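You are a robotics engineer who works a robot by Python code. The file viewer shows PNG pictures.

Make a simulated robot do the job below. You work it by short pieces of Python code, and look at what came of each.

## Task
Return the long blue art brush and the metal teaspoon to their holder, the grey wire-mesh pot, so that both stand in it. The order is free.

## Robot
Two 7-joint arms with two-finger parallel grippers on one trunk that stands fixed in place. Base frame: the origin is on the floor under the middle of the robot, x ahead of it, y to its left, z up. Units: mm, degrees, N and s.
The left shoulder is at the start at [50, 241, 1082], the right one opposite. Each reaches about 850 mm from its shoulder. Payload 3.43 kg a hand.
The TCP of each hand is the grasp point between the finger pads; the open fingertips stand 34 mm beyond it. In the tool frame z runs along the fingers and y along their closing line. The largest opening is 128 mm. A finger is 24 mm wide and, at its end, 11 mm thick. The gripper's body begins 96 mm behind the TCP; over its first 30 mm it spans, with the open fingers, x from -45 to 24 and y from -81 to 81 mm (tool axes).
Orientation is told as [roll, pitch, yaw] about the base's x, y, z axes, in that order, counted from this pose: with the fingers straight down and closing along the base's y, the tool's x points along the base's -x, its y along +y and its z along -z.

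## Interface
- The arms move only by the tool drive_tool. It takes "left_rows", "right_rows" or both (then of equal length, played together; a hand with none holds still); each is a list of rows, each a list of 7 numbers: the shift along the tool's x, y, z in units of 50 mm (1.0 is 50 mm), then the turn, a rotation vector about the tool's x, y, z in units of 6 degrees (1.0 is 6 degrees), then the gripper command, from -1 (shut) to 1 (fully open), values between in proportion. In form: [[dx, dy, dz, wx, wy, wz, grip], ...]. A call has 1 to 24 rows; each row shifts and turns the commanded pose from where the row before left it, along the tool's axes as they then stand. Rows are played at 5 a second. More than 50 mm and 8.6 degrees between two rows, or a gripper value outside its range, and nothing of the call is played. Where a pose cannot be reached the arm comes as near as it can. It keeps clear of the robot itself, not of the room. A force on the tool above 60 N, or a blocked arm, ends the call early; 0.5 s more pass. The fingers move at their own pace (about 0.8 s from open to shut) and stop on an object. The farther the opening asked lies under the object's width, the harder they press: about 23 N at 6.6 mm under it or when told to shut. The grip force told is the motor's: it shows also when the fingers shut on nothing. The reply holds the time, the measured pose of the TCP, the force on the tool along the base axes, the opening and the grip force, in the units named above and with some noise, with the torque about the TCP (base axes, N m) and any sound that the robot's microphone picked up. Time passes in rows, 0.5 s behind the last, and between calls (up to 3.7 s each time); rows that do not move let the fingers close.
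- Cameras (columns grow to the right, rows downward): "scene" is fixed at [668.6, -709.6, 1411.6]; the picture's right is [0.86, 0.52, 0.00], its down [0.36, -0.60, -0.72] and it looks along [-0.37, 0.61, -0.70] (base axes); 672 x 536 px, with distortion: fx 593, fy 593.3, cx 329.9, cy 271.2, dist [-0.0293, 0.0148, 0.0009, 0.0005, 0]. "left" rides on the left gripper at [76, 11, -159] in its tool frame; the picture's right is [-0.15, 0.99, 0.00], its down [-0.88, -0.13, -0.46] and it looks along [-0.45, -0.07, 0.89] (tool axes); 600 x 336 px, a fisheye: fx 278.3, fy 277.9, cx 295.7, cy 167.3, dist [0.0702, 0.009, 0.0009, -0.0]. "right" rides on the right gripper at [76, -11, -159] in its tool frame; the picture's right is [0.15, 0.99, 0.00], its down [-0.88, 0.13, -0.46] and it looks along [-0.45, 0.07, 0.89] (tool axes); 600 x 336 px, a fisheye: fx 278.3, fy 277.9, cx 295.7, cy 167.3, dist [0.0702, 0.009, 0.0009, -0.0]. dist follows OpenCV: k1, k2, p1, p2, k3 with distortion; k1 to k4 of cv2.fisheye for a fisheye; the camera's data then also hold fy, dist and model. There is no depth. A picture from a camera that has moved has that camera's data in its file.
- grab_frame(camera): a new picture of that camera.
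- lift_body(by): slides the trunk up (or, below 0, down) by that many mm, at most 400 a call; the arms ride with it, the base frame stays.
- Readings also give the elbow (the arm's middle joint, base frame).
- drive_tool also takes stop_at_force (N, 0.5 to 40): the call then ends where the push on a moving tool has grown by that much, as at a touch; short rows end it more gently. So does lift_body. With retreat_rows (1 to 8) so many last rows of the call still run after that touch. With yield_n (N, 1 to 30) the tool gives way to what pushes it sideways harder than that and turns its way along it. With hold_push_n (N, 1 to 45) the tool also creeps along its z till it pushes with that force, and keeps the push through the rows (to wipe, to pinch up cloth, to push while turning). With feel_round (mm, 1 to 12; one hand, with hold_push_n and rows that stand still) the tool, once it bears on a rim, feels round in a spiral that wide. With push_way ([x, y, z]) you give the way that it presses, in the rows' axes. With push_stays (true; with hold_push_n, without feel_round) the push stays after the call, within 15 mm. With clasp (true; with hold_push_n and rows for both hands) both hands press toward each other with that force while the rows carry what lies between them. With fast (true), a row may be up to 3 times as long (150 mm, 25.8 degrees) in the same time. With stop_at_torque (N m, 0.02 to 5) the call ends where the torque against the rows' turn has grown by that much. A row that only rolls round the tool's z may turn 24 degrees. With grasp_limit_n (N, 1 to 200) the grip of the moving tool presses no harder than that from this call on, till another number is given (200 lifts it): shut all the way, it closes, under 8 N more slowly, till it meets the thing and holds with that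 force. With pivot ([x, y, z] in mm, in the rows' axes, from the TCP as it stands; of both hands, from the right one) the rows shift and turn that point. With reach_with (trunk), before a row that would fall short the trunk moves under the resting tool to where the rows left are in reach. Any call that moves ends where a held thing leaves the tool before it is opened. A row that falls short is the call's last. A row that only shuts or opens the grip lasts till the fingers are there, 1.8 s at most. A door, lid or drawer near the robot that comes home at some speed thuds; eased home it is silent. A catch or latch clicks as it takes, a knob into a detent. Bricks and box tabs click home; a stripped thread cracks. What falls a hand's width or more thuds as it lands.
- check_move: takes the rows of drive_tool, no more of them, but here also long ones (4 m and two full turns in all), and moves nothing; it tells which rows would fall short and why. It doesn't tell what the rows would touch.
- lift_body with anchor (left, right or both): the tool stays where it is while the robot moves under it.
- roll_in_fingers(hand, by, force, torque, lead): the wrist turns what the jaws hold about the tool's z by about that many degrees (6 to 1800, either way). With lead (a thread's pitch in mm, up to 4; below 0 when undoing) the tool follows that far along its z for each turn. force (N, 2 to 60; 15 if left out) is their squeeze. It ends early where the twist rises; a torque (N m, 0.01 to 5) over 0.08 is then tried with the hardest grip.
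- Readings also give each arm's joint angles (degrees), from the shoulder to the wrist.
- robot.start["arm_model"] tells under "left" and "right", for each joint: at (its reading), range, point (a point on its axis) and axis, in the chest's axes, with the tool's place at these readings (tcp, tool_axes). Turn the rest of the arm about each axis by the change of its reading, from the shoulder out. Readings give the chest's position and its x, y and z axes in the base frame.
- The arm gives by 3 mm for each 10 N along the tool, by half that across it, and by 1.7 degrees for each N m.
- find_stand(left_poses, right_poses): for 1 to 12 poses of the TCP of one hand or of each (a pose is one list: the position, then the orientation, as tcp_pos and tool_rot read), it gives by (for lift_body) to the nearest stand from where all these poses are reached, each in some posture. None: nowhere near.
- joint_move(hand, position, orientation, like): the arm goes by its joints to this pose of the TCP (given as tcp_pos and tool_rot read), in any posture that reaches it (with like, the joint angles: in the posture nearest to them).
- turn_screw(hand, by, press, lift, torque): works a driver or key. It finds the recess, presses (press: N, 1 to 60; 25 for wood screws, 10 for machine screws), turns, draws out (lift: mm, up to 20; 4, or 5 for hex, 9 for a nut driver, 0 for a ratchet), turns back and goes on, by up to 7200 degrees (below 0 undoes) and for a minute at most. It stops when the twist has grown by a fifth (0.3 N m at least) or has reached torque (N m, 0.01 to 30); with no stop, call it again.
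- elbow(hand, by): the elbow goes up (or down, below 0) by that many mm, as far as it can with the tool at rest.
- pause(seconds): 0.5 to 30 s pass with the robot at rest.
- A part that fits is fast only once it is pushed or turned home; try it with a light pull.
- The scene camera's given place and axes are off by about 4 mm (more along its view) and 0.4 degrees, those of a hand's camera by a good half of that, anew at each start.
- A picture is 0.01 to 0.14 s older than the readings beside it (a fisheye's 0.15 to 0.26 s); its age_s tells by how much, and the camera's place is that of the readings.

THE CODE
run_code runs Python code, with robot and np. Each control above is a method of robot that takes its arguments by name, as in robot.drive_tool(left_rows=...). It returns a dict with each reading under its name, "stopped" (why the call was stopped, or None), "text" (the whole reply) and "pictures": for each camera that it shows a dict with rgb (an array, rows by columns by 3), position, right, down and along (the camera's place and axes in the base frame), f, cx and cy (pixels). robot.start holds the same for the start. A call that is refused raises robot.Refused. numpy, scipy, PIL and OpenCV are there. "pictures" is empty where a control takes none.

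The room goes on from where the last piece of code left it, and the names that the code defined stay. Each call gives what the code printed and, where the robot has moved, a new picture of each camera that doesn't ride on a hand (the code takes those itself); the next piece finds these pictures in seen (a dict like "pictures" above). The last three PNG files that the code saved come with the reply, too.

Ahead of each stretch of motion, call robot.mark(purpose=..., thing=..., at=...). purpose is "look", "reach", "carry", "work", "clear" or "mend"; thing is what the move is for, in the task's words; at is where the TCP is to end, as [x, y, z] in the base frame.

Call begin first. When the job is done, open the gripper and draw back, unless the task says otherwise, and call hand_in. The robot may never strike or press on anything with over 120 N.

Request:
begin()

```text
The code runs in /workdir/runs/start0.
clock: 0.0
left_tcp_pos: [441.4, 15.0, 1062.6]
left_tool_rot: [0.0, 0.0, 0.1]
left_force: [-1.5, 0.0, 0.0]
left_ft_torque: [-0.01, 0.03, 0.0]
left_width: 127.9
left_finger_force: 0.1
left_joint angles: [114.2, 11.0, -83.1, 77.7, -68.5, 105.6, -108.8]
left_elbow: [330.2, 281.3, 1211.0]
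right_tcp_pos: [272.4, -345.9, 995.4]
right_tool_rot: [0.1, 0.1, 0.0]
right_force: [0.6, 0.3, 0.3]
right_ft_torque: [0.0, -0.01, -0.01]
right_width: 127.9
right_finger_force: 0.0
right_joint angles: [16.1, 108.8, 9.6, 131.5, -58.9, 96.5, -137.8]
right_elbow: [43.2, -531.8, 1184.2]
trunk travel left (down, up): [-253.0, 148.0]
chest position: [-0.2, -0.4, 1081.6]
chest axes: [[1.0, 0.0, 0.0], [0.0, 1.0, 0.0], [0.0, 0.0, 1.0]]
at 0 s; pictures: scene
```

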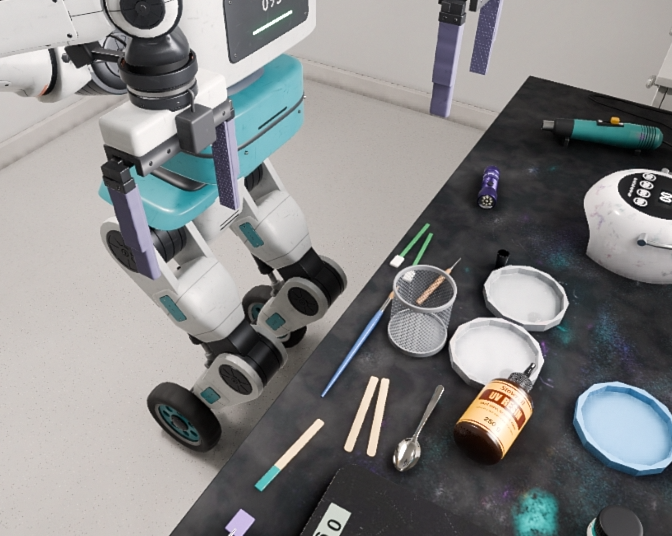

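```python
from PIL import Image
import cv2, os
print(robot.start.keys())
print(robot.start['arm_model'])
P={}
for c in ['scene','left','right']:
    r=robot.grab_frame(camera=c)
    p=r['pictures'][c]
    P[c]=p
    print(c,{k:v for k,v in p.items() if k!='rgb'})
    im=Image.fromarray(p['rgb'])
    if c=='scene':
        im.crop((280,200,600,500)).resize((1280,1200),Image.LANCZOS).save('scene_c.png')
    else:
        im.resize((1200,672),Image.LANCZOS).save(c+'.png')
```

```text
dict_keys(['stopped', 'text', 'clock', 'left_tcp_pos', 'left_tool_rot', 'left_force', 'left_ft_torque', 'left_width', 'left_finger_force', 'left_joint angles', 'left_elbow', 'right_tcp_pos', 'right_tool_rot', 'right_force', 'right_ft_torque', 'right_width', 'right_finger_force', 'right_joint angles', 'right_elbow', 'trunk travel left (down, up)', 'chest position', 'chest axes', 'pictures', 'arm_model'])
{'left': {'at': [114.22, 11.02, -83.1, 77.72, -68.45, 105.56, -108.78], 'range': [[-66.0, 170.0], [-23.0, 147.0], [-147.0, 147.0], [2.0, 144.0], [-164.0, 164.0], [-115.0, 115.0], [-172.0, 172.0]], 'point': [[50.0, 176.8, 0.0], [50.0, 241.2, 0.0], [133.3, 258.9, 37.4], [330.0, 280.9, 128.6], [376.8, 201.3, 161.4], [440.4, 15.3, 216.3], [440.4, 15.3, 161.3]], 'axis': [[0.0, -1.0, 0.0], [-0.4102, 0.0, 0.912], [-0.8952, -0.1911, -0.4026], [0.4282, -0.1179, -0.896], [-0.3113, 0.9115, -0.2688], [0.9463, 0.3232, -0.0002], [0.0, 0.0006, 1.0]], 'slides': [False, False, False, False, False, False, False], 'tcp': [440.4, 15.2, -19.7], 'tool_axes': [[-1.0, -0.0013, 0.0], [-0.0013, 1.0, -0.0006], [0.0, -0.0006, -1.0]]}, 'right': {'at': [16.14, 108.77, 9.6, 131.53, -58.86, 96.52, -137.76], 'range': [[-66.0, 170.0], [-23.0, 147.0], [-147.0, 147.0], [2.0, 144.0], [-164.0, 164.0], [-115.0, 115.0], [-172.0, 172.0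]], 'point': [[50.0, -176.7, 0.0], [50.0, -241.1, 0.0], [41.7, -329.2, 28.8], [40.3, -533.6, 104.4], [121.6, -482.9, 125.5], [271.6, -346.7, 148.7], [271.6, -346.7, 93.7]], 'axis': [[0.0, -1.0, 0.0], [-0.9606, 0.0, -0.2779], [-0.0895, -0.9468, 0.3092], [-0.4196, 0.3173, 0.8504], [0.7355, 0.6679, 0.1137], [-0.6722, 0.7403, 0.0001], [0.0, 0.0002, -1.0]], 'slides': [False, False, False, False, False, False, False], 'tcp': [271.6, -346.7, -87.3], 'tool_axes': [[-1.0, -0.0001, 0.0], [-0.0001, 1.0, 0.0002], [0.0, 0.0002, -1.0]]}}
scene {'position': array([ 668.6, -709.6, 1411.6]), 'right': array([0.8558, 0.5173, 0.    ]), 'down': array([ 0.3605, -0.5964, -0.7172]), 'along': array([-0.371 ,  0.6138, -0.6969]), 'f': 593.0, 'cx': 329.9, 'cy': 271.2, 'fy': 593.3, 'dist': array([-0.0293,  0.0148,  0.0009,  0.0005,  0.    ]), 'model': 'radial', 'age_s': 0.067}
left {'position': array([ 363.7,   26.6, 1221.8]), 'right': array([ 1.455e-01,  9.893e-01, -6.000e-04]), 'down': array([ 0.8808, -0.1293,  0.4555]), 'along': array([ 0.4506, -0.0668, -0.8903]), 'f': 278.3, 'cx': 295.7, 'cy': 167.3, 'fy': 277.9, 'dist': array([ 0.0702,  0.009 ,  0.0009, -0.    ]), 'model': 'fisheye', 'age_s': 0.213}
right {'position': array([ 195.3, -358.8, 1154.4]), 'right': array([-1.471e-01,  9.891e-01,  8.000e-04]), 'down': array([0.8796, 0.1304, 0.4574]), 'along': array([ 0.4523,  0.0679, -0.8893]), 'f': 278.3, 'cx': 295.7, 'cy': 167.3, 'fy': 277.9, 'dist': array([ 0.0702,  0.009 ,  0.0009, -0.    ]), 'model': 'fisheye', 'age_s': 0.174}
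at 0 s; pictures: scene_c.png, left.png, right.png
```

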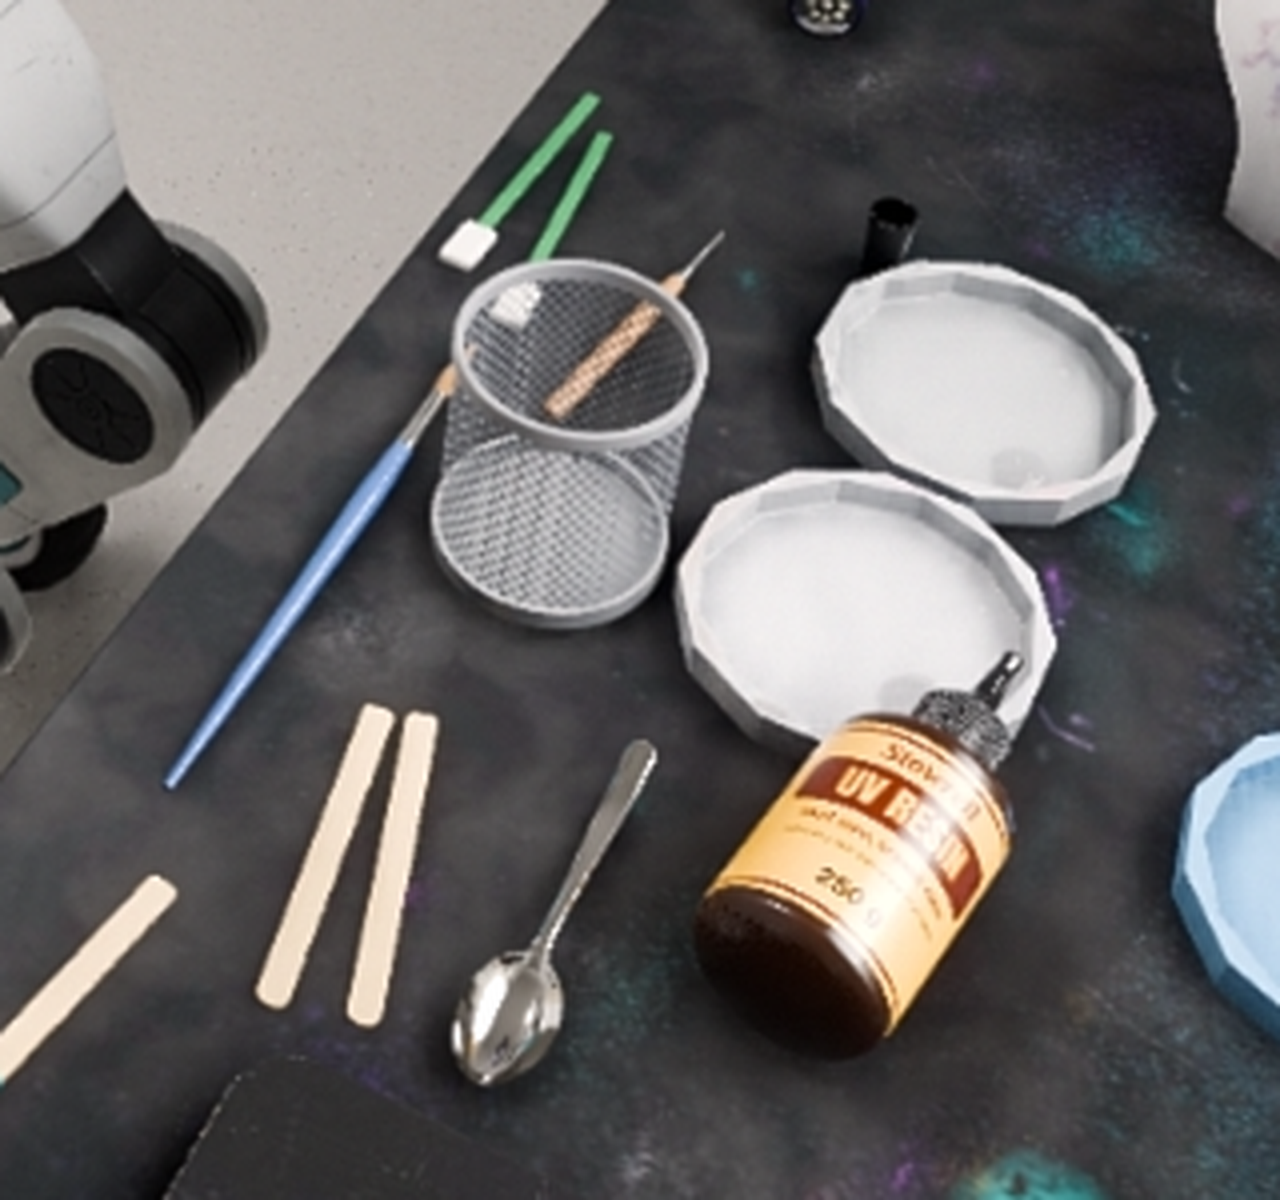

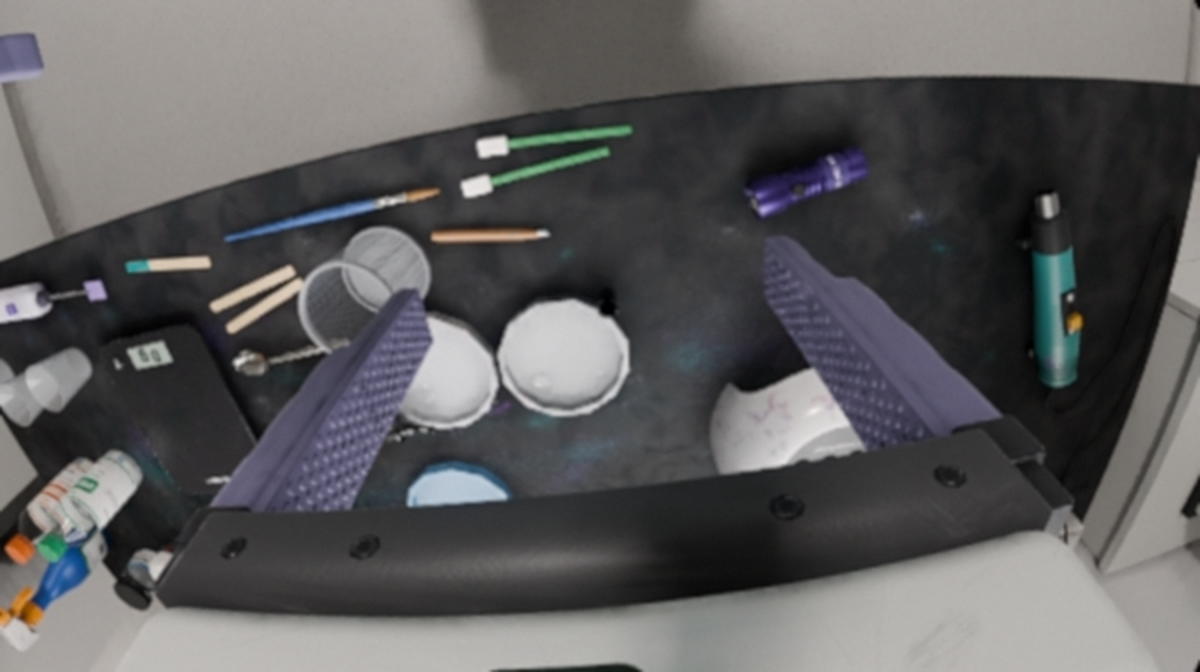

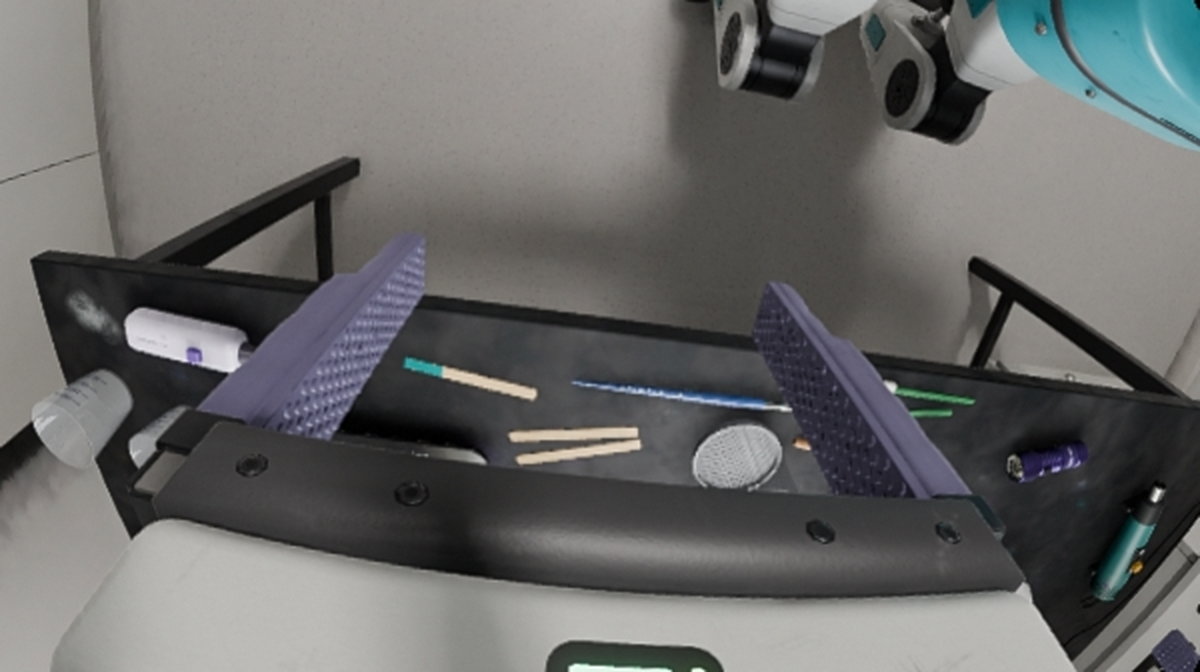

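```python
from scipy.spatial.transform import Rotation as Rot
def Kmat(p): return np.array([[p['f'],0,p['cx']],[0,p['fy'],p['cy']],[0,0,1.]])
def Rc(p): return np.stack([p['right'],p['down'],p['along']],1)
def ray(p,uv):
    a=np.array(uv,float).reshape(1,1,2)
    if p['model']=='fisheye': n=cv2.fisheye.undistortPoints(a,Kmat(p),np.array(p['dist'],float))
    else: n=cv2.undistortPoints(a,Kmat(p),np.array(p['dist'],float))
    d=Rc(p)@np.array([n[0,0,0],n[0,0,1],1.]); return np.array(p['position'],float),d/np.linalg.norm(d)
def proj(p,X):
    X=np.atleast_2d(np.array(X,float)); c=(X-p['position'])@Rc(p)
    if p['model']=='fisheye': uv,_=cv2.fisheye.projectPoints(c.reshape(-1,1,3),np.zeros(3),np.zeros(3),Kmat(p),np.array(p['dist'],float))
    else: uv,_=cv2.projectPoints(c.reshape(-1,1,3),np.zeros(3),np.zeros(3),Kmat(p),np.array(p['dist'],float))
    return uv.reshape(-1,2)
def onz(p,uv,z):
    o,d=ray(p,uv); return o+d*(z-o[2])/d[2]
def tri(obs):
    A=np.zeros((3,3));b=np.zeros(3);rs=[ray(p,uv) for p,uv in obs]
    for o,d in rs:
        M=np.eye(3)-np.outer(d,d);A+=M;b+=M@o
    X=np.linalg.solve(A,b)
    return X,[round(float(np.linalg.norm(np.cross(X-o,d))),1) for o,d in rs]
def crop(p,box,s,name,pts=None):
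    im=Image.fromarray(p['rgb']).crop(box); im=im.resize((im.width*s,im.height*s),Image.BICUBIC)
    a=np.array(im)
    if pts is not None:
        for u,v in pts:
            cv2.circle(a,(int(round((u+.5-box[0])*s-.5)),int(round((v+.5-box[1])*s-.5))),2,(255,0,0),-1)
    Image.fromarray(a).save(name)
np.set_printoptions(precision=1,suppress=True)
S=lambda u,v:(280+(u+.5)/4-.5,200+(v+.5)/4-.5)
H=lambda u,v:((u+.5)/2-.5,(v+.5)/2-.5)
s,l,rr=P['scene'],P['left'],P['right']
for n,o in dict(
 brush_end=[(s,S(168,786)),(l,H(226,239)),(rr,H(572,382))],
 brush_ferr=[(s,S(405,443)),(l,H(375,204)),(rr,H(762,406))],
 brush_tip=[(s,S(474,347)),(l,H(440,191))],
 green1=[(s,S(593,96)),(l,H(632,130)),(rr,H(974,402))],
 green2=[(s,S(605,134)),(l,H(609,151)),(rr,H(952,413))],
 st1=[(s,S(272,1005)),(l,H(212,307)),(rr,H(510,437))],
 st2=[(s,S(364,1024)),(l,H(228,329)),(rr,H(516,460))],
 st1b=[(s,S(380,705)),(l,H(294,270)),(rr,H(638,432))],
 st2b=[(s,S(422,713)),(l,H(303,283)),(rr,H(641,444))],
 st3=[(s,S(166,880)),(l,H(210,262)),(rr,H(537,395))],
 spoon_tip=[(s,S(484,1086)),(l,H(233,364))],
 spoon_end=[(s,S(645,741)),(l,H(350,343))],
 ).items(): print(n,*tri(o))
crop(l,(90,70,290,220),6,'l.png')
crop(rr,(240,160,440,260),6,'r.png')
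```

```text
brush_end [ 438.6 -340.1  764.4] [5.0, 4.1, 1.3]
brush_ferr [ 436.9 -174.6  769.9] [4.4, 4.3, 0.5]
brush_tip [ 436.2 -115.3  768. ] [5.0, 5.0]
green1 [411.7  48.9 765. ] [5.2, 5.5, 0.4]
green2 [426.3  28.3 765.3] [5.1, 5.3, 0.2]
st1 [ 504.4 -388.4  763.6] [4.5, 2.6, 2.8]
st2 [ 530.9 -380.3  763.3] [4.1, 3.1, 1.7]
st1b [ 481.9 -276.4  764.4] [5.0, 4.5, 1.2]
st2b [ 495.5 -271.4  764.2] [5.4, 5.1, 1.6]
st3 [ 456.3 -368.7  764.1] [5.7, 4.5, 2.4]
spoon_tip [ 569.5 -386.1  771.8] [1.0, 1.0]
spoon_end [ 563.8 -244.7  765.2] [5.5, 5.5]
at 0 s; pictures: l.png, r.png
```

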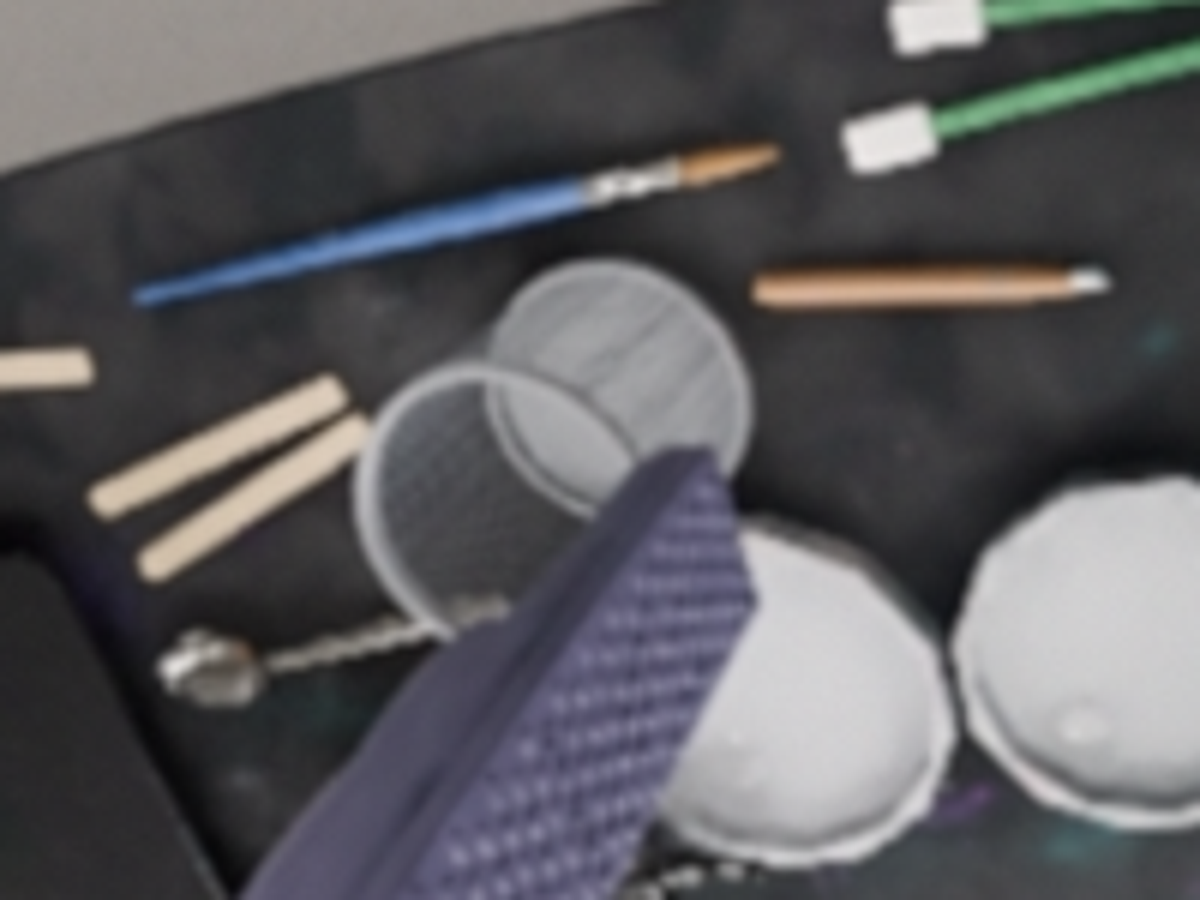

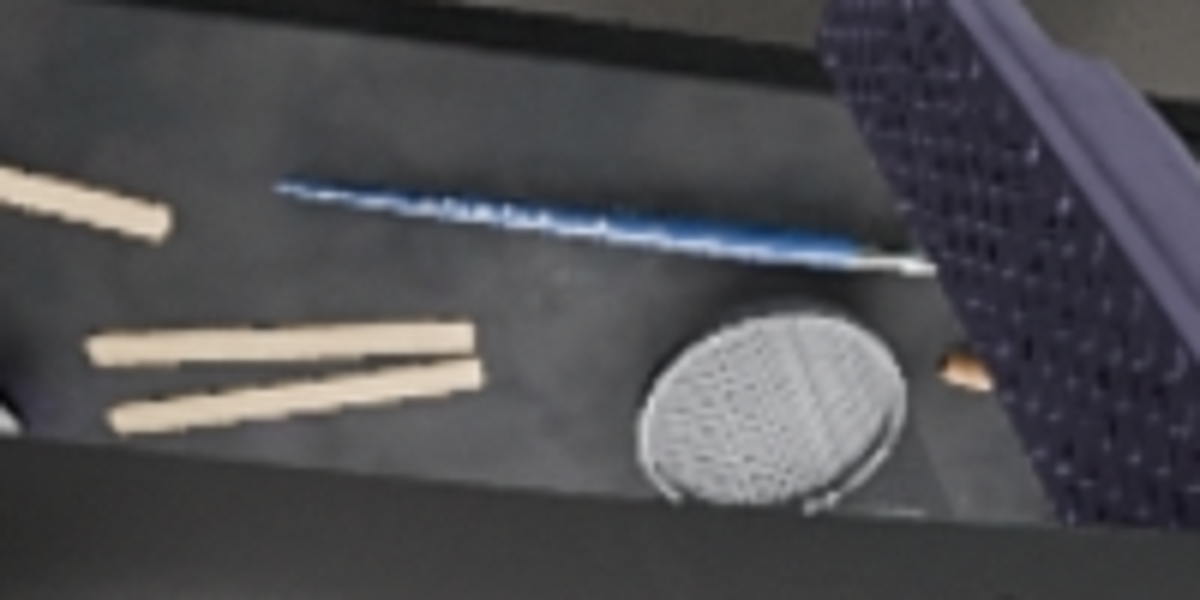

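```python
from scipy.optimize import least_squares
L6=lambda u,v:(90+(u+.5)/6-.5,70+(v+.5)/6-.5)
R6=lambda u,v:(240+(u+.5)/6-.5,160+(v+.5)/6-.5)
obs=dict(
 st1=([('s',S(272,1005)),('l',L6(95,505)),('r',R6(86,352))],1.5),
 st2=([('s',S(364,1024)),('l',L6(143,572)),('r',R6(110,422))],1.5),
 st1b=([('s',S(380,705)),('l',L6(340,385)),('r',R6(475,336))],1.5),
 st2b=([('s',S(422,713)),('l',L6(372,423)),('r',R6(484,372))],1.5),
 st3=([('s',S(166,880)),('l',L6(93,365)),('r',R6(171,224))],1.5),
 green1=([('s',S(593,96)),('l',H(632,130)),('r',H(974,402))],2),
 green2=([('s',S(605,134)),('l',H(609,151)),('r',H(952,413))],2),
 brush_end=([('s',S(168,786)),('l',L6(133,298)),('r',R6(275,185))],None),
 brush_ferr=([('s',S(405,443)),('l',L6(585,192)),('r',R6(857,255))],None),
 brush_tip=([('s',S(474,347)),('l',L6(781,152))],None),
 spoon_tip=([('s',S(484,1086)),('l',L6(160,675))],None),
 spoon_end=([('s',S(645,741)),('l',L6(512,603))],None),
 spoon_neck=([('s',S(537,955)),('l',L6(265,664))],None),
)
def adj(p,d):
    q=dict(p);Rm=Rot.from_rotvec(np.radians(d[3:])).as_matrix()
    q['position']=p['position']+d[:3]
    for k in['right','down','along']:q[k]=Rm@p[k]
    return q
base={'s':s,'l':l,'r':rr}
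names=list(obs)
X0=np.array([tri([(base[c],uv) for c,uv in obs[n][0]])[0] for n in names])
def res(x):
    C={c:adj(base[c],x[6*i:6*i+6]) for i,c in enumerate('slr')};zt=x[18];X=x[19:].reshape(-1,3)
    r=list(x[:18]/np.array([3.]*3+[.3]*3+([1.7]*3+[.2]*3)*2))
    for n,Xi in zip(names,X):
        for c,uv in obs[n][0]: r+=list((proj(C[c],Xi)[0]-uv)/.5)
        if obs[n][1] is not None:r.append((Xi[2]-zt-obs[n][1])/.7)
    return np.array(r)
o=least_squares(res,np.r_[np.zeros(18),762,X0.ravel()])
print(o.x[:18].reshape(3,6).round(2),o.x[18],o.cost)
for n,Xi in zip(names,o.x[19:].reshape(-1,3)):print(n,Xi)
dS=o.x[:6].copy();s2=adj(s,dS);l2=adj(l,o.x[6:12]);r2=adj(rr,o.x[12:18]);dL=o.x[6:12].copy()
th=np.linspace(0,2*np.pi,720)
def circ(c,n=720):
    t=np.linspace(0,2*np.pi,n);return np.c_[c[0]+c[3]*np.cos(t),c[1]+c[3]*np.sin(t),np.full(n,c[2])]
def fitc(ob,c0):
    def f(c):
        r=[]
        for p,uvs in ob:
            for uv in uvs:
                X=onz(p,uv,c[2]);r.append(np.hypot(*(X[:2]-c[:2]))-c[3])
        return r
    q=least_squares(f,c0);return q.x,np.abs(q.fun).max()
rim,e=fitc([(s2,[S(*a) for a in[(458,340),(485,287),(560,263),(640,280),(700,345),(685,405),(600,441),(520,424),(473,383)]]),(l2,[L6(*a) for a in[(362,490),(390,408),(470,370),(550,388),(625,450),(385,570),(440,632)]])],[497,-175,862,40])
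bot,e2=fitc([(s2,[S(*a) for a in[(436,515),(460,570),(540,614),(620,604),(665,545),(640,480),(470,452)]]),(l2,[L6(*a) for a in[(492,370),(525,290),(600,262),(690,300),(748,400),(530,475)]]),(r2,[R6(*a) for a in[(642,430),(690,355),(800,316),(880,340),(903,395),(860,475)]])],[497,-175,765,40])
print('rim',rim,e,'bot',bot,e2)
print('nozzle',tri([(s2,S(1012,657)),(l2,H(436,429))]))
for a in [(697,925),(730,1000),(800,1050),(860,1052),(888,1030)]:print(onz(s2,S(*a),o.x[18]+3))
# fingertips
def Rtool(rot): return Rot.from_euler('xyz',rot,degrees=True).as_matrix()@np.diag([-1.,1,-1])
pts=[]
for h in['left','right']:
    T=np.array(robot.start[h+'_tcp_pos']);Rm=Rtool(robot.start[h+'_tool_rot'])
    for y in(-75,-64,64,75):
        for x in(-12,12):pts.append(T+Rm@np.array([x,y,34]))
crop(s2,(80,0,520,300),3,'s.png',proj(s2,pts))
crop(s2,(300,230,580,490),4,'s2.png',np.r_[proj(s2,circ(rim,40)),proj(s2,circ(bot,40))])
crop(l2,(130,160,290,260),7,'l.png')
```

```text
[[ 1.4  1.  -0.7  0.1 -0.3 -0.3]
 [-0.8  0.3 -0.3  0.   0.1  0.1]
 [ 0.4 -0.6  0.6  0.  -0.  -0.1]] 760.5299887497018 15.500580576981038
st1 [ 507.4 -388.8  762.2]
st2 [ 534.  -380.   762.1]
st1b [ 484.2 -275.6  762.2]
st2b [ 497.7 -270.3  761.7]
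st3 [ 458.4 -368.1  761.9]
green1 [415.1  51.7 762.5]
green2 [429.8  31.1 762.5]
brush_end [ 440.8 -340.   763.6]
brush_ferr [ 439.2 -172.1  767.8]
brush_tip [ 439.  -113.   765.9]
spoon_tip [ 573.7 -384.3  770.6]
spoon_end [ 565.8 -242.6  761.5]
spoon_neck [ 570.3 -338.3  772. ]
rim [ 501.5 -180.1  857.3   40.2] 0.8533620144717915 bot [ 500.9 -180.1  769.3   40.7] 1.3632599399177252
nozzle (array([ 660.1, -171.2,  790.1]), [0.6, 0.6])
[ 606.6 -298.9  763.5]
[ 624.8 -317.5  763.5]
[ 648.8 -322.1  763.5]
[ 664.3 -313.6  763.5]
[ 669.  -302.6  763.5]
at 0 s; pictures: s.png, s2.png, l.png
```

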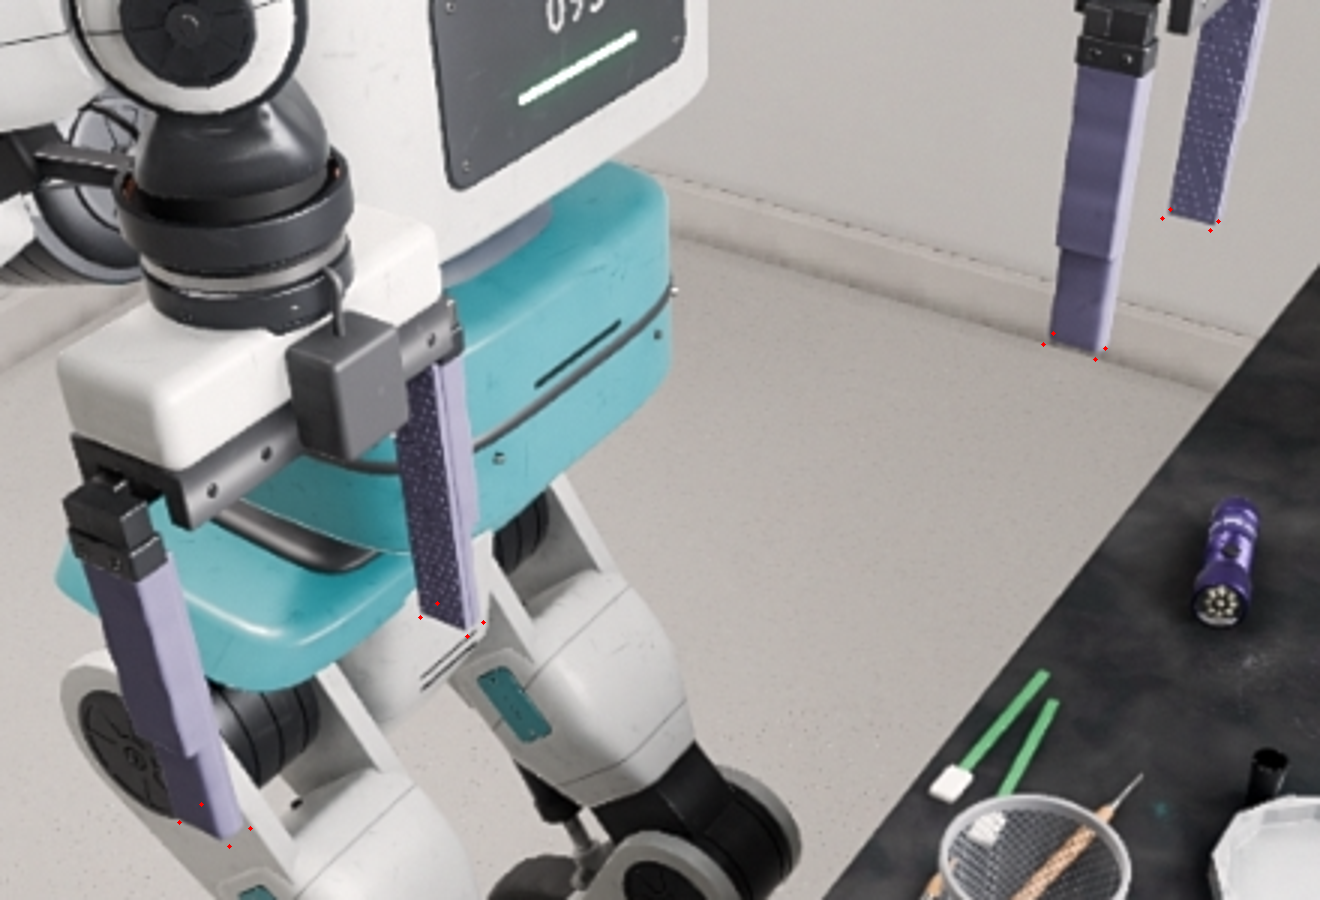

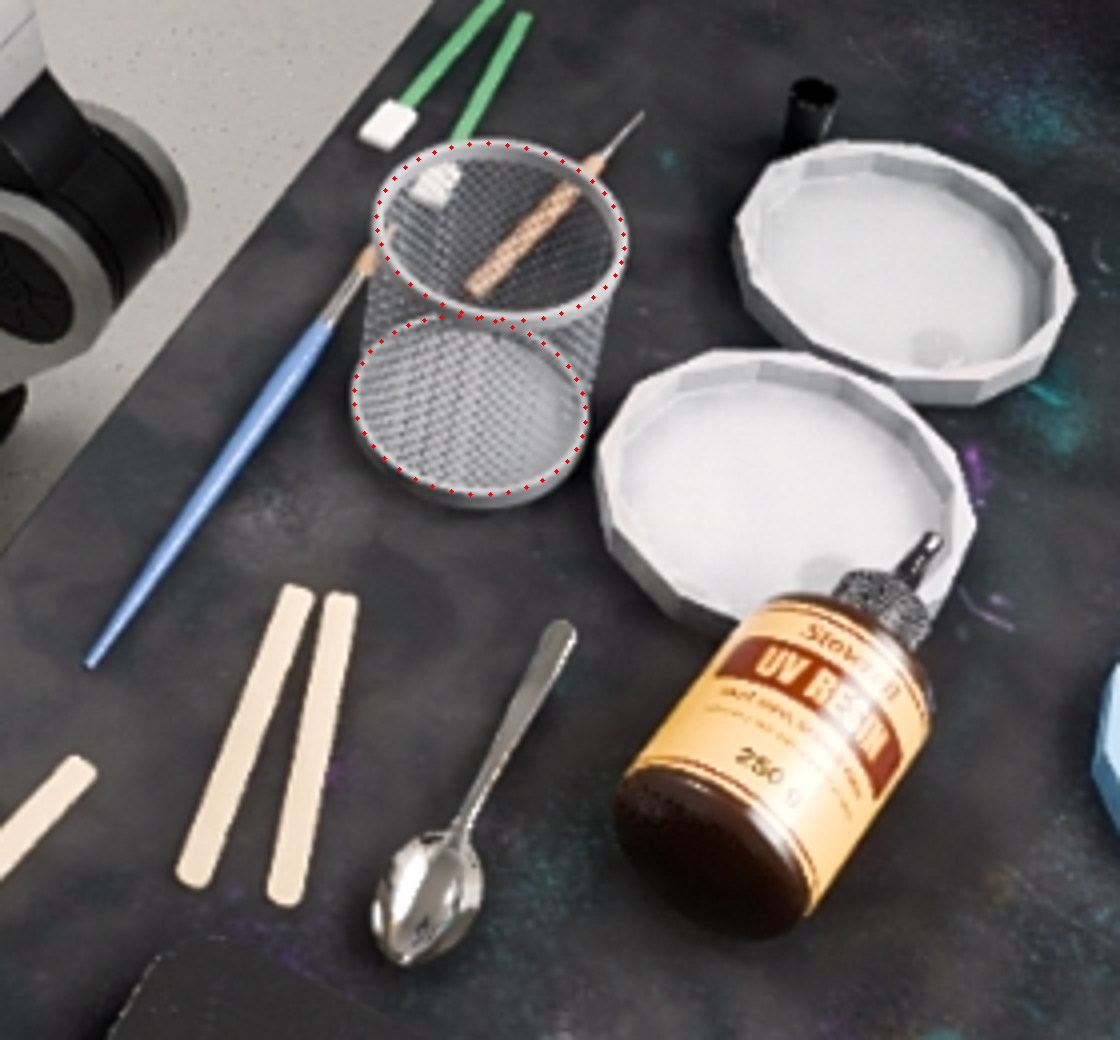

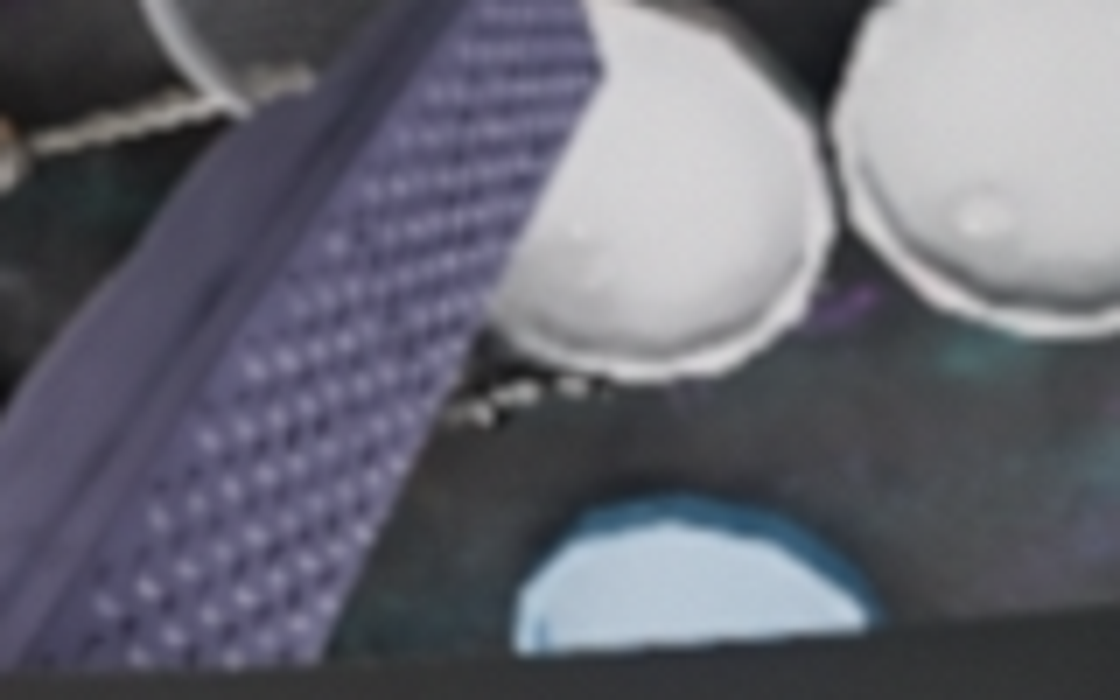

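```python
ZT=760.5; POT=np.array([501.3,-180.1])
def g_of(w): return float(np.clip(w/64-1,-1,1))
def rows_from(poses,p0,R0):
    rows=[]
    for p,R,w in poses:
        d=R0.T@(np.array(p)-p0)/50; rv=Rot.from_matrix(R0.T@R).as_rotvec(degrees=True)/6
        rows.append([*map(float,d),*map(float,rv),g_of(w)]);p0=np.array(p,float);R0=R
    return rows
def Rplace(az,beta):
    a,b=np.radians([az,beta]);z=np.array([np.cos(a)*np.cos(b),np.sin(a)*np.cos(b),-np.sin(b)]);x=np.array([np.cos(a)*np.sin(b),np.sin(a)*np.sin(b),np.cos(b)])
    return np.stack([x,np.cross(z,x),z],1)
def cur(n=6):
    rs=[robot.grab_frame(camera='right') for _ in range(n)]
    return np.mean([r['right_tcp_pos'] for r in rs],0),Rot.from_matrix([Rtool(r['right_tool_rot']) for r in rs]).mean().as_matrix()
print(robot.grab_frame(camera='right')['text'])
p0=np.array(robot.start['right_tcp_pos']);R0=Rtool(robot.start['right_tool_rot'])
Rg=Rtool([0,0,-86.8])
for az in (90,70,50,30):
    Rp=Rplace(az,18);tip=np.r_[POT,ZT+3];T=tip+Rp@np.array([122,0,-28])
    poses=[([567,-262,900],Rg,36),([567,-262,795],Rg,36),([567,-262,900],Rg,0),(T+[0,0,115],Rp,0),(T,Rp,0)]
    print(az,T,robot.check_move(right_rows=rows_from(poses,p0,R0))['text'])
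```

```text
taken
90 [ 501.3 -169.   888.2] right hand would fall short: row 2, 3 (row 2: joint 1, 2 at its end (1 is at the shoulder); short by 93.0 mm and 0.0 degrees; another posture of the arm reaches the last pose; with reach_with the robot looks for a place from which the rows are in reach)
70 [ 505.1 -169.7  888.2] right hand would fall short: row 2, 3 (row 2: joint 1, 2 at its end (1 is at the shoulder); short by 93.0 mm and 0.0 degrees; another posture of the arm reaches the last pose; with reach_with the robot looks for a place from which the rows are in reach)
50 [ 508.4 -171.6  888.2] right hand would fall short: row 2, 3 (row 2: joint 1, 2 at its end (1 is at the shoulder); short by 93.0 mm and 0.0 degrees; another posture of the arm reaches the last pose; with reach_with the robot looks for a place from which the rows are in reach)
30 [ 510.9 -174.6  888.2] right hand would fall short: row 2, 3, 5 (row 2: joint 1, 2 at its end (1 is at the shoulder); short by 93.0 mm and 0.0 degrees; another posture of the arm reaches the last pose; with reach_with the robot looks for a place from which the rows are in reach)
at 0 s; pictures: scene
```

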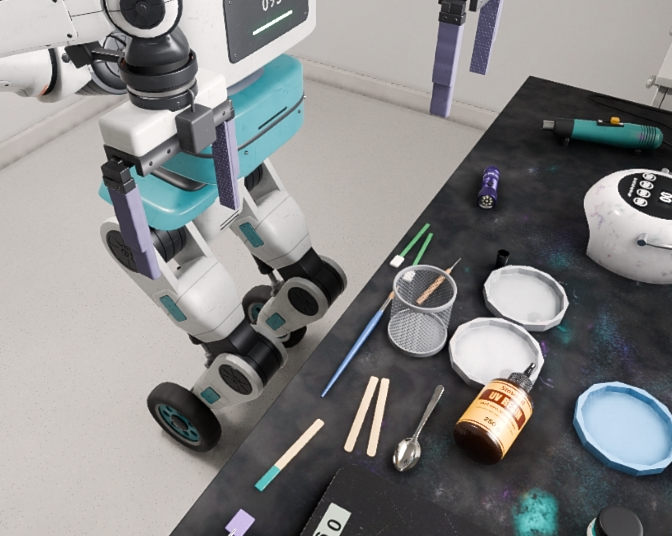

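```python
AM=robot.start['arm_model']['right'];CH=np.array(robot.start['chest position'])
def fk(q,ch=None):
    ch=CH if ch is None else ch
    R=np.eye(3);t=np.zeros(3);pts=[]
    for i in range(7):
        a=np.array(AM['axis'][i]);a=a/np.linalg.norm(a);c=np.array(AM['point'][i])
        pts.append(R@c+t+ch)
        Ri=Rot.from_rotvec(a*np.radians(q[i]-AM['at'][i])).as_matrix()
        t=R@(c-Ri@c)+t;R=R@Ri
    return R@np.array(AM['tcp'])+t+ch,R@np.array(AM['tool_axes']).T,np.array(pts)
lo,hi=np.array(AM['range']).T
def ik(p,R,q0,ch=None,w=0.02):
    def f(q):
        a,b,_=fk(q,ch);return np.r_[a-p,3*Rot.from_matrix(R.T@b).as_rotvec(degrees=True),w*(q-q0)]
    o=least_squares(f,np.clip(q0,lo+3,hi-3),bounds=(lo+2,hi-2));return o.x,np.linalg.norm(o.fun[:6])
q0=np.array(AM['at'])
for dz in(0,-50,-100,60):
  for seed in (q0,np.array([100,30,-70,60,-70,100,-30.]),np.array([70,50,-50,60,-70,90,-30.])):
    q,e=ik(np.array([567,-262,795.]),Rg,seed,CH+[0,0,dz]);print(dz,q,round(e,1),fk(q,CH+[0,0,dz])[2][3])
def eul(R): return Rot.from_matrix(R@np.diag([-1.,1,-1])).as_euler('xyz',degrees=True)
print(robot.find_stand(right_poses=[[567,-262,795,0,0,-86.8],[439.5,-226,795,0,0,-89.5],[505,-170,888,*map(float,eul(Rplace(70,18)))]]))
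from scipy.spatial.transform import Slerp
def bez(ctrl,t):
    c=[np.array(a,float) for a in ctrl]
    while len(c)>1:c=[a*(1-t)+b*t for a,b in zip(c[:-1],c[1:])]
    return c[0]
def sl(Ra,Rb,t): return Ra@Rot.from_rotvec(Rot.from_matrix(Ra.T@Rb).as_rotvec()*np.clip(t,0,1)).as_matrix()
N=18
poses=[(bez([p0,[430,-300,985],[567,-262,980],[567,-262,795]],i/N),sl(R0,Rg,i/14),36) for i in range(1,N+1)]
print(robot.check_move(right_rows=rows_from(poses,p0,R0)))
```

```text
0 [-64.  145.   38.8  84.5 -62.3  52.2 -60.9] 30.0 [ 291.4 -409.1 1182.1]
0 [ 83.8  37.1 -88.9  70.9 -93.9  85.9 -59.3] 0.0 [ 307.8 -412.5 1053.9]
0 [  75.8   36.1  -74.8   70.9 -103.    92.5  -60.2] 0.0 [ 304.8 -408.9 1022.6]
-50 [-64.  145.   46.7  79.8 -62.8  64.3 -61.7] 16.9 [ 291.6 -407.4 1134.3]
-50 [ 88.2  37.5 -87.   71.8 -91.9  91.4 -58.9] 0.0 [ 307.9 -414.3 1024.6]
-50 [  80.4   36.4  -73.2   71.8 -100.9   97.9  -59.7] 0.0 [ 308.1 -410.1  993.6]
-100 [-64.  145.   54.9  75.5 -64.3  75.4 -62.1] 9.0 [ 291.6 -405.9 1086.7]
-100 [ 92.8  37.  -85.3  71.  -90.   96.8 -59.1] 0.0 [ 309.  -412.2  995.8]
-100 [ 85.3  35.8 -71.9  71.  -98.8 103.1 -59.6] 0.0 [ 312.  -407.4  966. ]
60 [  54.8   26.9  -44.1   67.6 -129.8  100.3  -69.1] 0.0 [ 289.1 -369.3  990.2]
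60 [ 78.5  35.4 -91.   67.5 -95.8  79.4 -60.4] 0.0 [ 308.8 -404.8 1088.5]
60 [  70.8   34.7  -76.9   67.5 -105.2   85.8  -61.6] 0.0 [ 302.5 -402.1 1058.5]
{'stopped': None, 'text': 'by: 0.0', 'by': 0.0, 'pictures': {}}
{'stopped': None, 'text': 'right hand would fall short: row 16, 17, 18 (row 16: joint 1, 2 at its end (1 is at the shoulder); short by 9.0 mm and 0.0 degrees; another posture of the arm reaches the last pose; with reach_with the robot looks for a place from which the rows are in reach)', 'right hand would fall short': 'row 16, 17, 18 (row 16: joint 1, 2 at its end (1 is at the shoulder); short by 9.0 mm and 0.0 degrees; another posture of the arm reaches the last pose; with reach_with the robot looks for a place from which the rows are in reach)', 'pictures': {}}
at 0 s; pictures: scene
```

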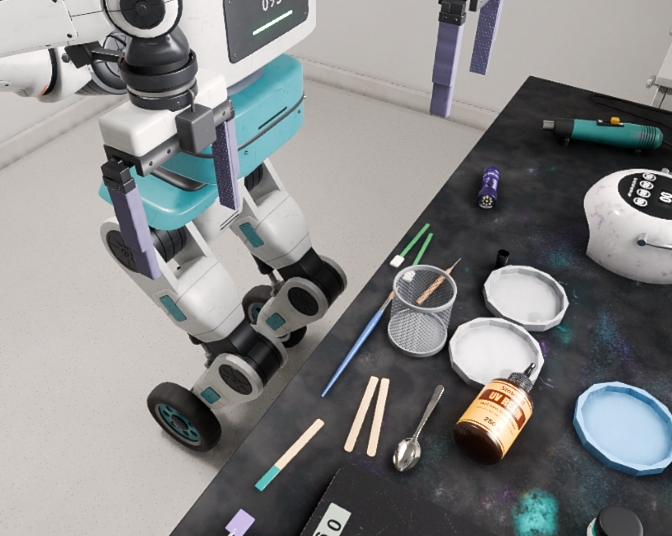

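```python
for zh in(930,960):
  qh,e=ik(np.array([567,-262,zh]),Rg,np.array([88,42,-82,72,-88,100,-59.]));print(qh,e,fk(qh)[2][3])
  for t in np.linspace(0,1,11):
    a,b,pt=fk(q0+(qh-q0)*t);print(round(t,1),a,eul(b),pt[3])
q=qh
for az in(90,70,50):
  Rp=Rplace(az,18);T=np.r_[POT,ZT+3]+Rp@np.array([122,0,-28])
  for p,R in[([567,-262,795],Rg),(T+[0,0,115],Rp),(T,Rp),([439.5,-226,795],Rg)]:
    q,e=ik(np.array(p,float),R,q);print(az,q,round(e,1),fk(q)[2][[3,5]].ravel())
```

```text
[ 94.5  36.  -81.4  69.3 -90.6 101.8 -59.6] 0.0017885019084099047 [ 311.3 -407.8 1105. ]
0.0 [ 271.4 -347.1  994.3] [ 0. -0.  0.] [  40.1 -534.  1186. ]
0.1 [ 299.5 -360.9  990. ] [  7.7  -0.8 -13.6] [  42.9 -545.3 1146.4]
0.2 [ 328.2 -370.1  979.3] [ 14.2   2.1 -25.4] [  56.1 -551.  1108.9]
0.3 [ 358.3 -371.8  964.1] [ 18.2   7.2 -35.1] [  78.9 -550.8 1076.3]
0.4 [ 389.7 -364.8  946.8] [ 19.1  13.  -43.2] [ 109.4 -544.9 1051.2]
0.5 [ 421.7 -349.8  930.3] [ 17.2  17.9 -50.6] [ 145.3 -533.5 1035.1]
0.6 [ 453.1 -329.   916.9] [ 12.9  20.5 -58. ] [ 184.  -516.8 1029.4]
0.7 [ 483.1 -306.2  908.3] [  7.4  20.1 -65.3] [ 222.6 -495.4 1034.4]
0.8 [ 511.7 -285.2  906.1] [  2.5  16.3 -72.5] [ 258.3 -469.6 1049.5]
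0.9 [ 539.5 -269.7  912.4] [ -0.4   9.2 -79.5] [ 288.6 -440.2 1073.6]
1.0 [ 567. -262.  930.] [  0.    0.  -86.8] [ 311.3 -407.8 1105. ]
[ 97.4  34.9 -80.7  67.2 -89.6 104.8 -60.3] 0.002888289579265989 [ 312.7 -402.8 1119.1]
0.0 [ 271.4 -347.1  994.3] [ 0. -0.  0.] [  40.1 -534.  1186. ]
0.1 [ 299.7 -361.5  991.7] [  7.8  -0.9 -13.6] [  42.8 -545.4 1145.8]
0.2 [ 328.5 -371.2  982.8] [ 14.4   2.  -25.3] [  56.5 -551.  1108. ]
0.3 [ 358.8 -373.3  969.4] [ 18.5   7.2 -34.9] [  80.1 -550.7 1075.5]
0.4 [ 390.7 -366.3  954.3] [ 19.6  13.  -42.8] [ 111.7 -544.5 1051. ]
0.5 [ 423.2 -351.2  940.4] [ 17.7  18.  -50. ] [ 148.8 -532.5 1036.2]
0.6 [ 455.1 -330.2  930. ] [ 13.4  20.8 -57.2] [ 188.4 -515.2 1032.4]
0.7 [ 485.4 -307.1  925. ] [  7.8  20.4 -64.5] [ 227.4 -493.  1039.8]
0.8 [ 514.  -285.9  926.8] [  2.6  16.5 -71.9] [ 262.8 -466.4 1057.8]
0.9 [ 541.1 -270.2  937.6] [ -0.4   9.3 -79.1] [ 292.  -436.1 1084.9]
1.0 [ 567. -262.  960.] [  0.    0.  -86.8] [ 312.7 -402.8 1119.1]
90 [ 81.9  37.  -85.5  70.9 -96.   87.5 -59.4] 0.0 [ 307.  -412.2 1046.4  567.  -262.  1031. ]
90 [ 63.5  55.5 -51.7  85.1 -40.3  73.8 -68.8] 0.0 [ 224.1 -488.2 1008.6  501.4 -393.5 1076.1]
90 [ 51.8  53.1 -53.8  80.5 -41.3  70.9 -83.3] 0.0 [ 213.4 -479.9  967.8  501.3 -393.5  961.1]
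90 [  69.1   48.9  -72.9  107.4 -102.7   95.   -37.3] 0.0 [ 255.6 -462.8 1009.3  439.6 -226.  1031. ]
70 [  75.2   36.   -73.7   70.9 -103.8   93.   -60.4] 0.0 [ 304.6 -408.3 1019.9  567.  -262.  1031. ]
70 [ 48.6  63.7 -38.5 104.9 -54.2  51.5 -50. ] 0.0 [ 171.4 -514.   995.1  428.4 -380.6 1076.1]
70 [ 33.7  60.2 -38.9 100.5 -52.8  46.7 -67.3] 0.0 [ 154.4 -504.2  952.9  428.4 -380.6  961.1]
70 [  63.8   47.6  -66.1  107.4 -105.5   98.7  -38.3] 0.0 [ 253.  -458.3  990.8  439.5 -226.  1031. ]
50 [  71.9   35.1  -67.7   70.9 -107.8   95.8  -61.1] 0.0 [ 303.5 -404.6 1006.7  567.  -262.  1031. ]
50 [ 55.9  74.7 -52.9 122.  -82.5  26.5 -13.1] 0.0 [ 136.9 -536.4 1037.2  364.2 -343.6 1076.1]
50 [ 39.3  71.3 -55.6 117.3 -78.1  14.1 -33.2] 0.0 [ 131.4 -529.9  999.7  364.2 -343.5  961.1]
50 [  74.2   49.8  -79.4  107.4 -100.1   91.5  -36.6] 0.0 [ 257.9 -465.6 1026.7  439.5 -226.  1031. ]
at 0 s; pictures: none, as the robot has not moved
```

```python
qh,e=ik(np.array([567,-262,945.]),Rg,np.array([88,42,-82,72,-88,100,-59.]))
robot.mark(purpose='reach',thing='metal teaspoon',at=[567,-262,795])
r=robot.joint_move(hand='right',position=[567,-262,945],orientation=[0,0,-86.8],like=[float(a) for a in qh])
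print(r['text'])
h1=robot.grab_frame(camera='right')['pictures']['right']
crop(h1,(0,0,600,336),2,'h.png',np.r_[proj(h1,[[573.7,-384.3,770.6],[565.8,-242.6,761.5],[440.8,-340,763.6],[439.2,-172.1,767.8]]),proj(h1,circ(rim,20))])
```

```text
clock: 3.3
left_tcp_pos: [441.2, 15.0, 1062.8]
left_tool_rot: [0.0, 0.0, 0.1]
left_force: [0.2, -0.2, 0.5]
left_ft_torque: [-0.02, 0.02, -0.02]
left_width: 127.9
left_finger_force: 0.1
left_joint angles: [114.4, 11.0, -83.4, 77.7, -68.2, 105.4, -108.9]
left_elbow: [329.9, 280.2, 1212.5]
right_tcp_pos: [567.5, -263.1, 945.3]
right_tool_rot: [-0.2, 0.2, -86.6]
right_force: [-0.5, -0.1, -0.1]
right_ft_torque: [0.0, 0.02, 0.02]
right_width: 127.9
right_finger_force: 0.1
right_joint angles: [96.7, 35.6, -82.5, 68.1, -88.9, 102.6, -60.4]
right_elbow: [311.7, -405.0, 1116.5]
trunk travel left (down, up): [-253.0, 148.0]
chest position: [-0.3, -0.4, 1081.7]
chest axes: [[1.0, 0.0001, 0.0002], [-0.0001, 1.0, 0.0], [-0.0002, 0.0, 1.0]]
at 3 s; pictures: scene, h.png
```

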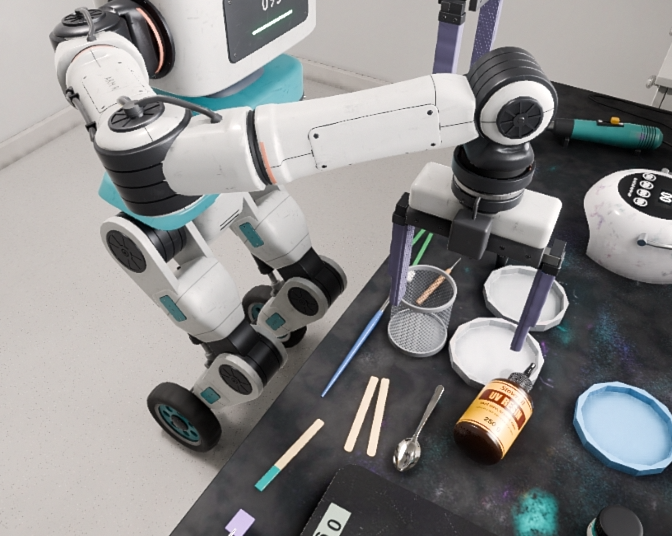

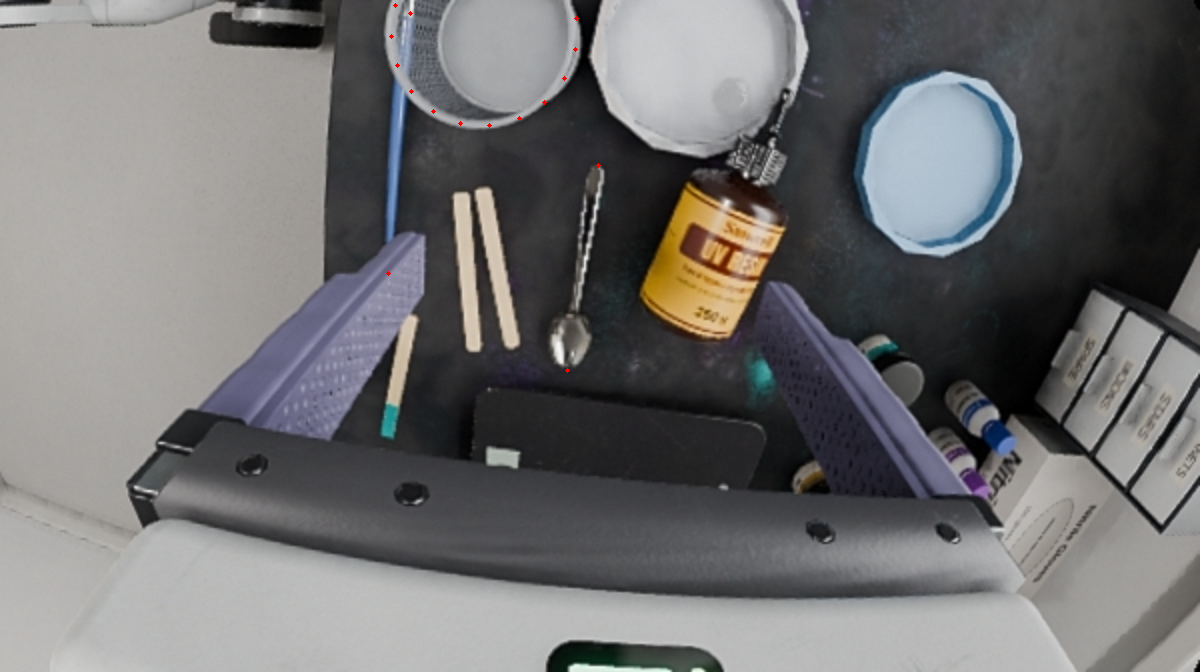

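```python
def shot(cam='right',n=4):
    ps=[robot.grab_frame(camera=cam)['pictures'][cam] for _ in range(n)]
    q=dict(ps[-1]);q['rgb']=np.mean([p['rgb'] for p in ps],0).astype(np.uint8)
    for k in('position','right','down','along'):q[k]=np.mean([p[k] for p in ps],0)
    return q
h1=shot()
crop(h1,(180,70,340,200),8,'h.png')
crop(s2,(380,375,460,480),10,'s.png')
```

```text
at 3 s; pictures: h.png, s.png
```

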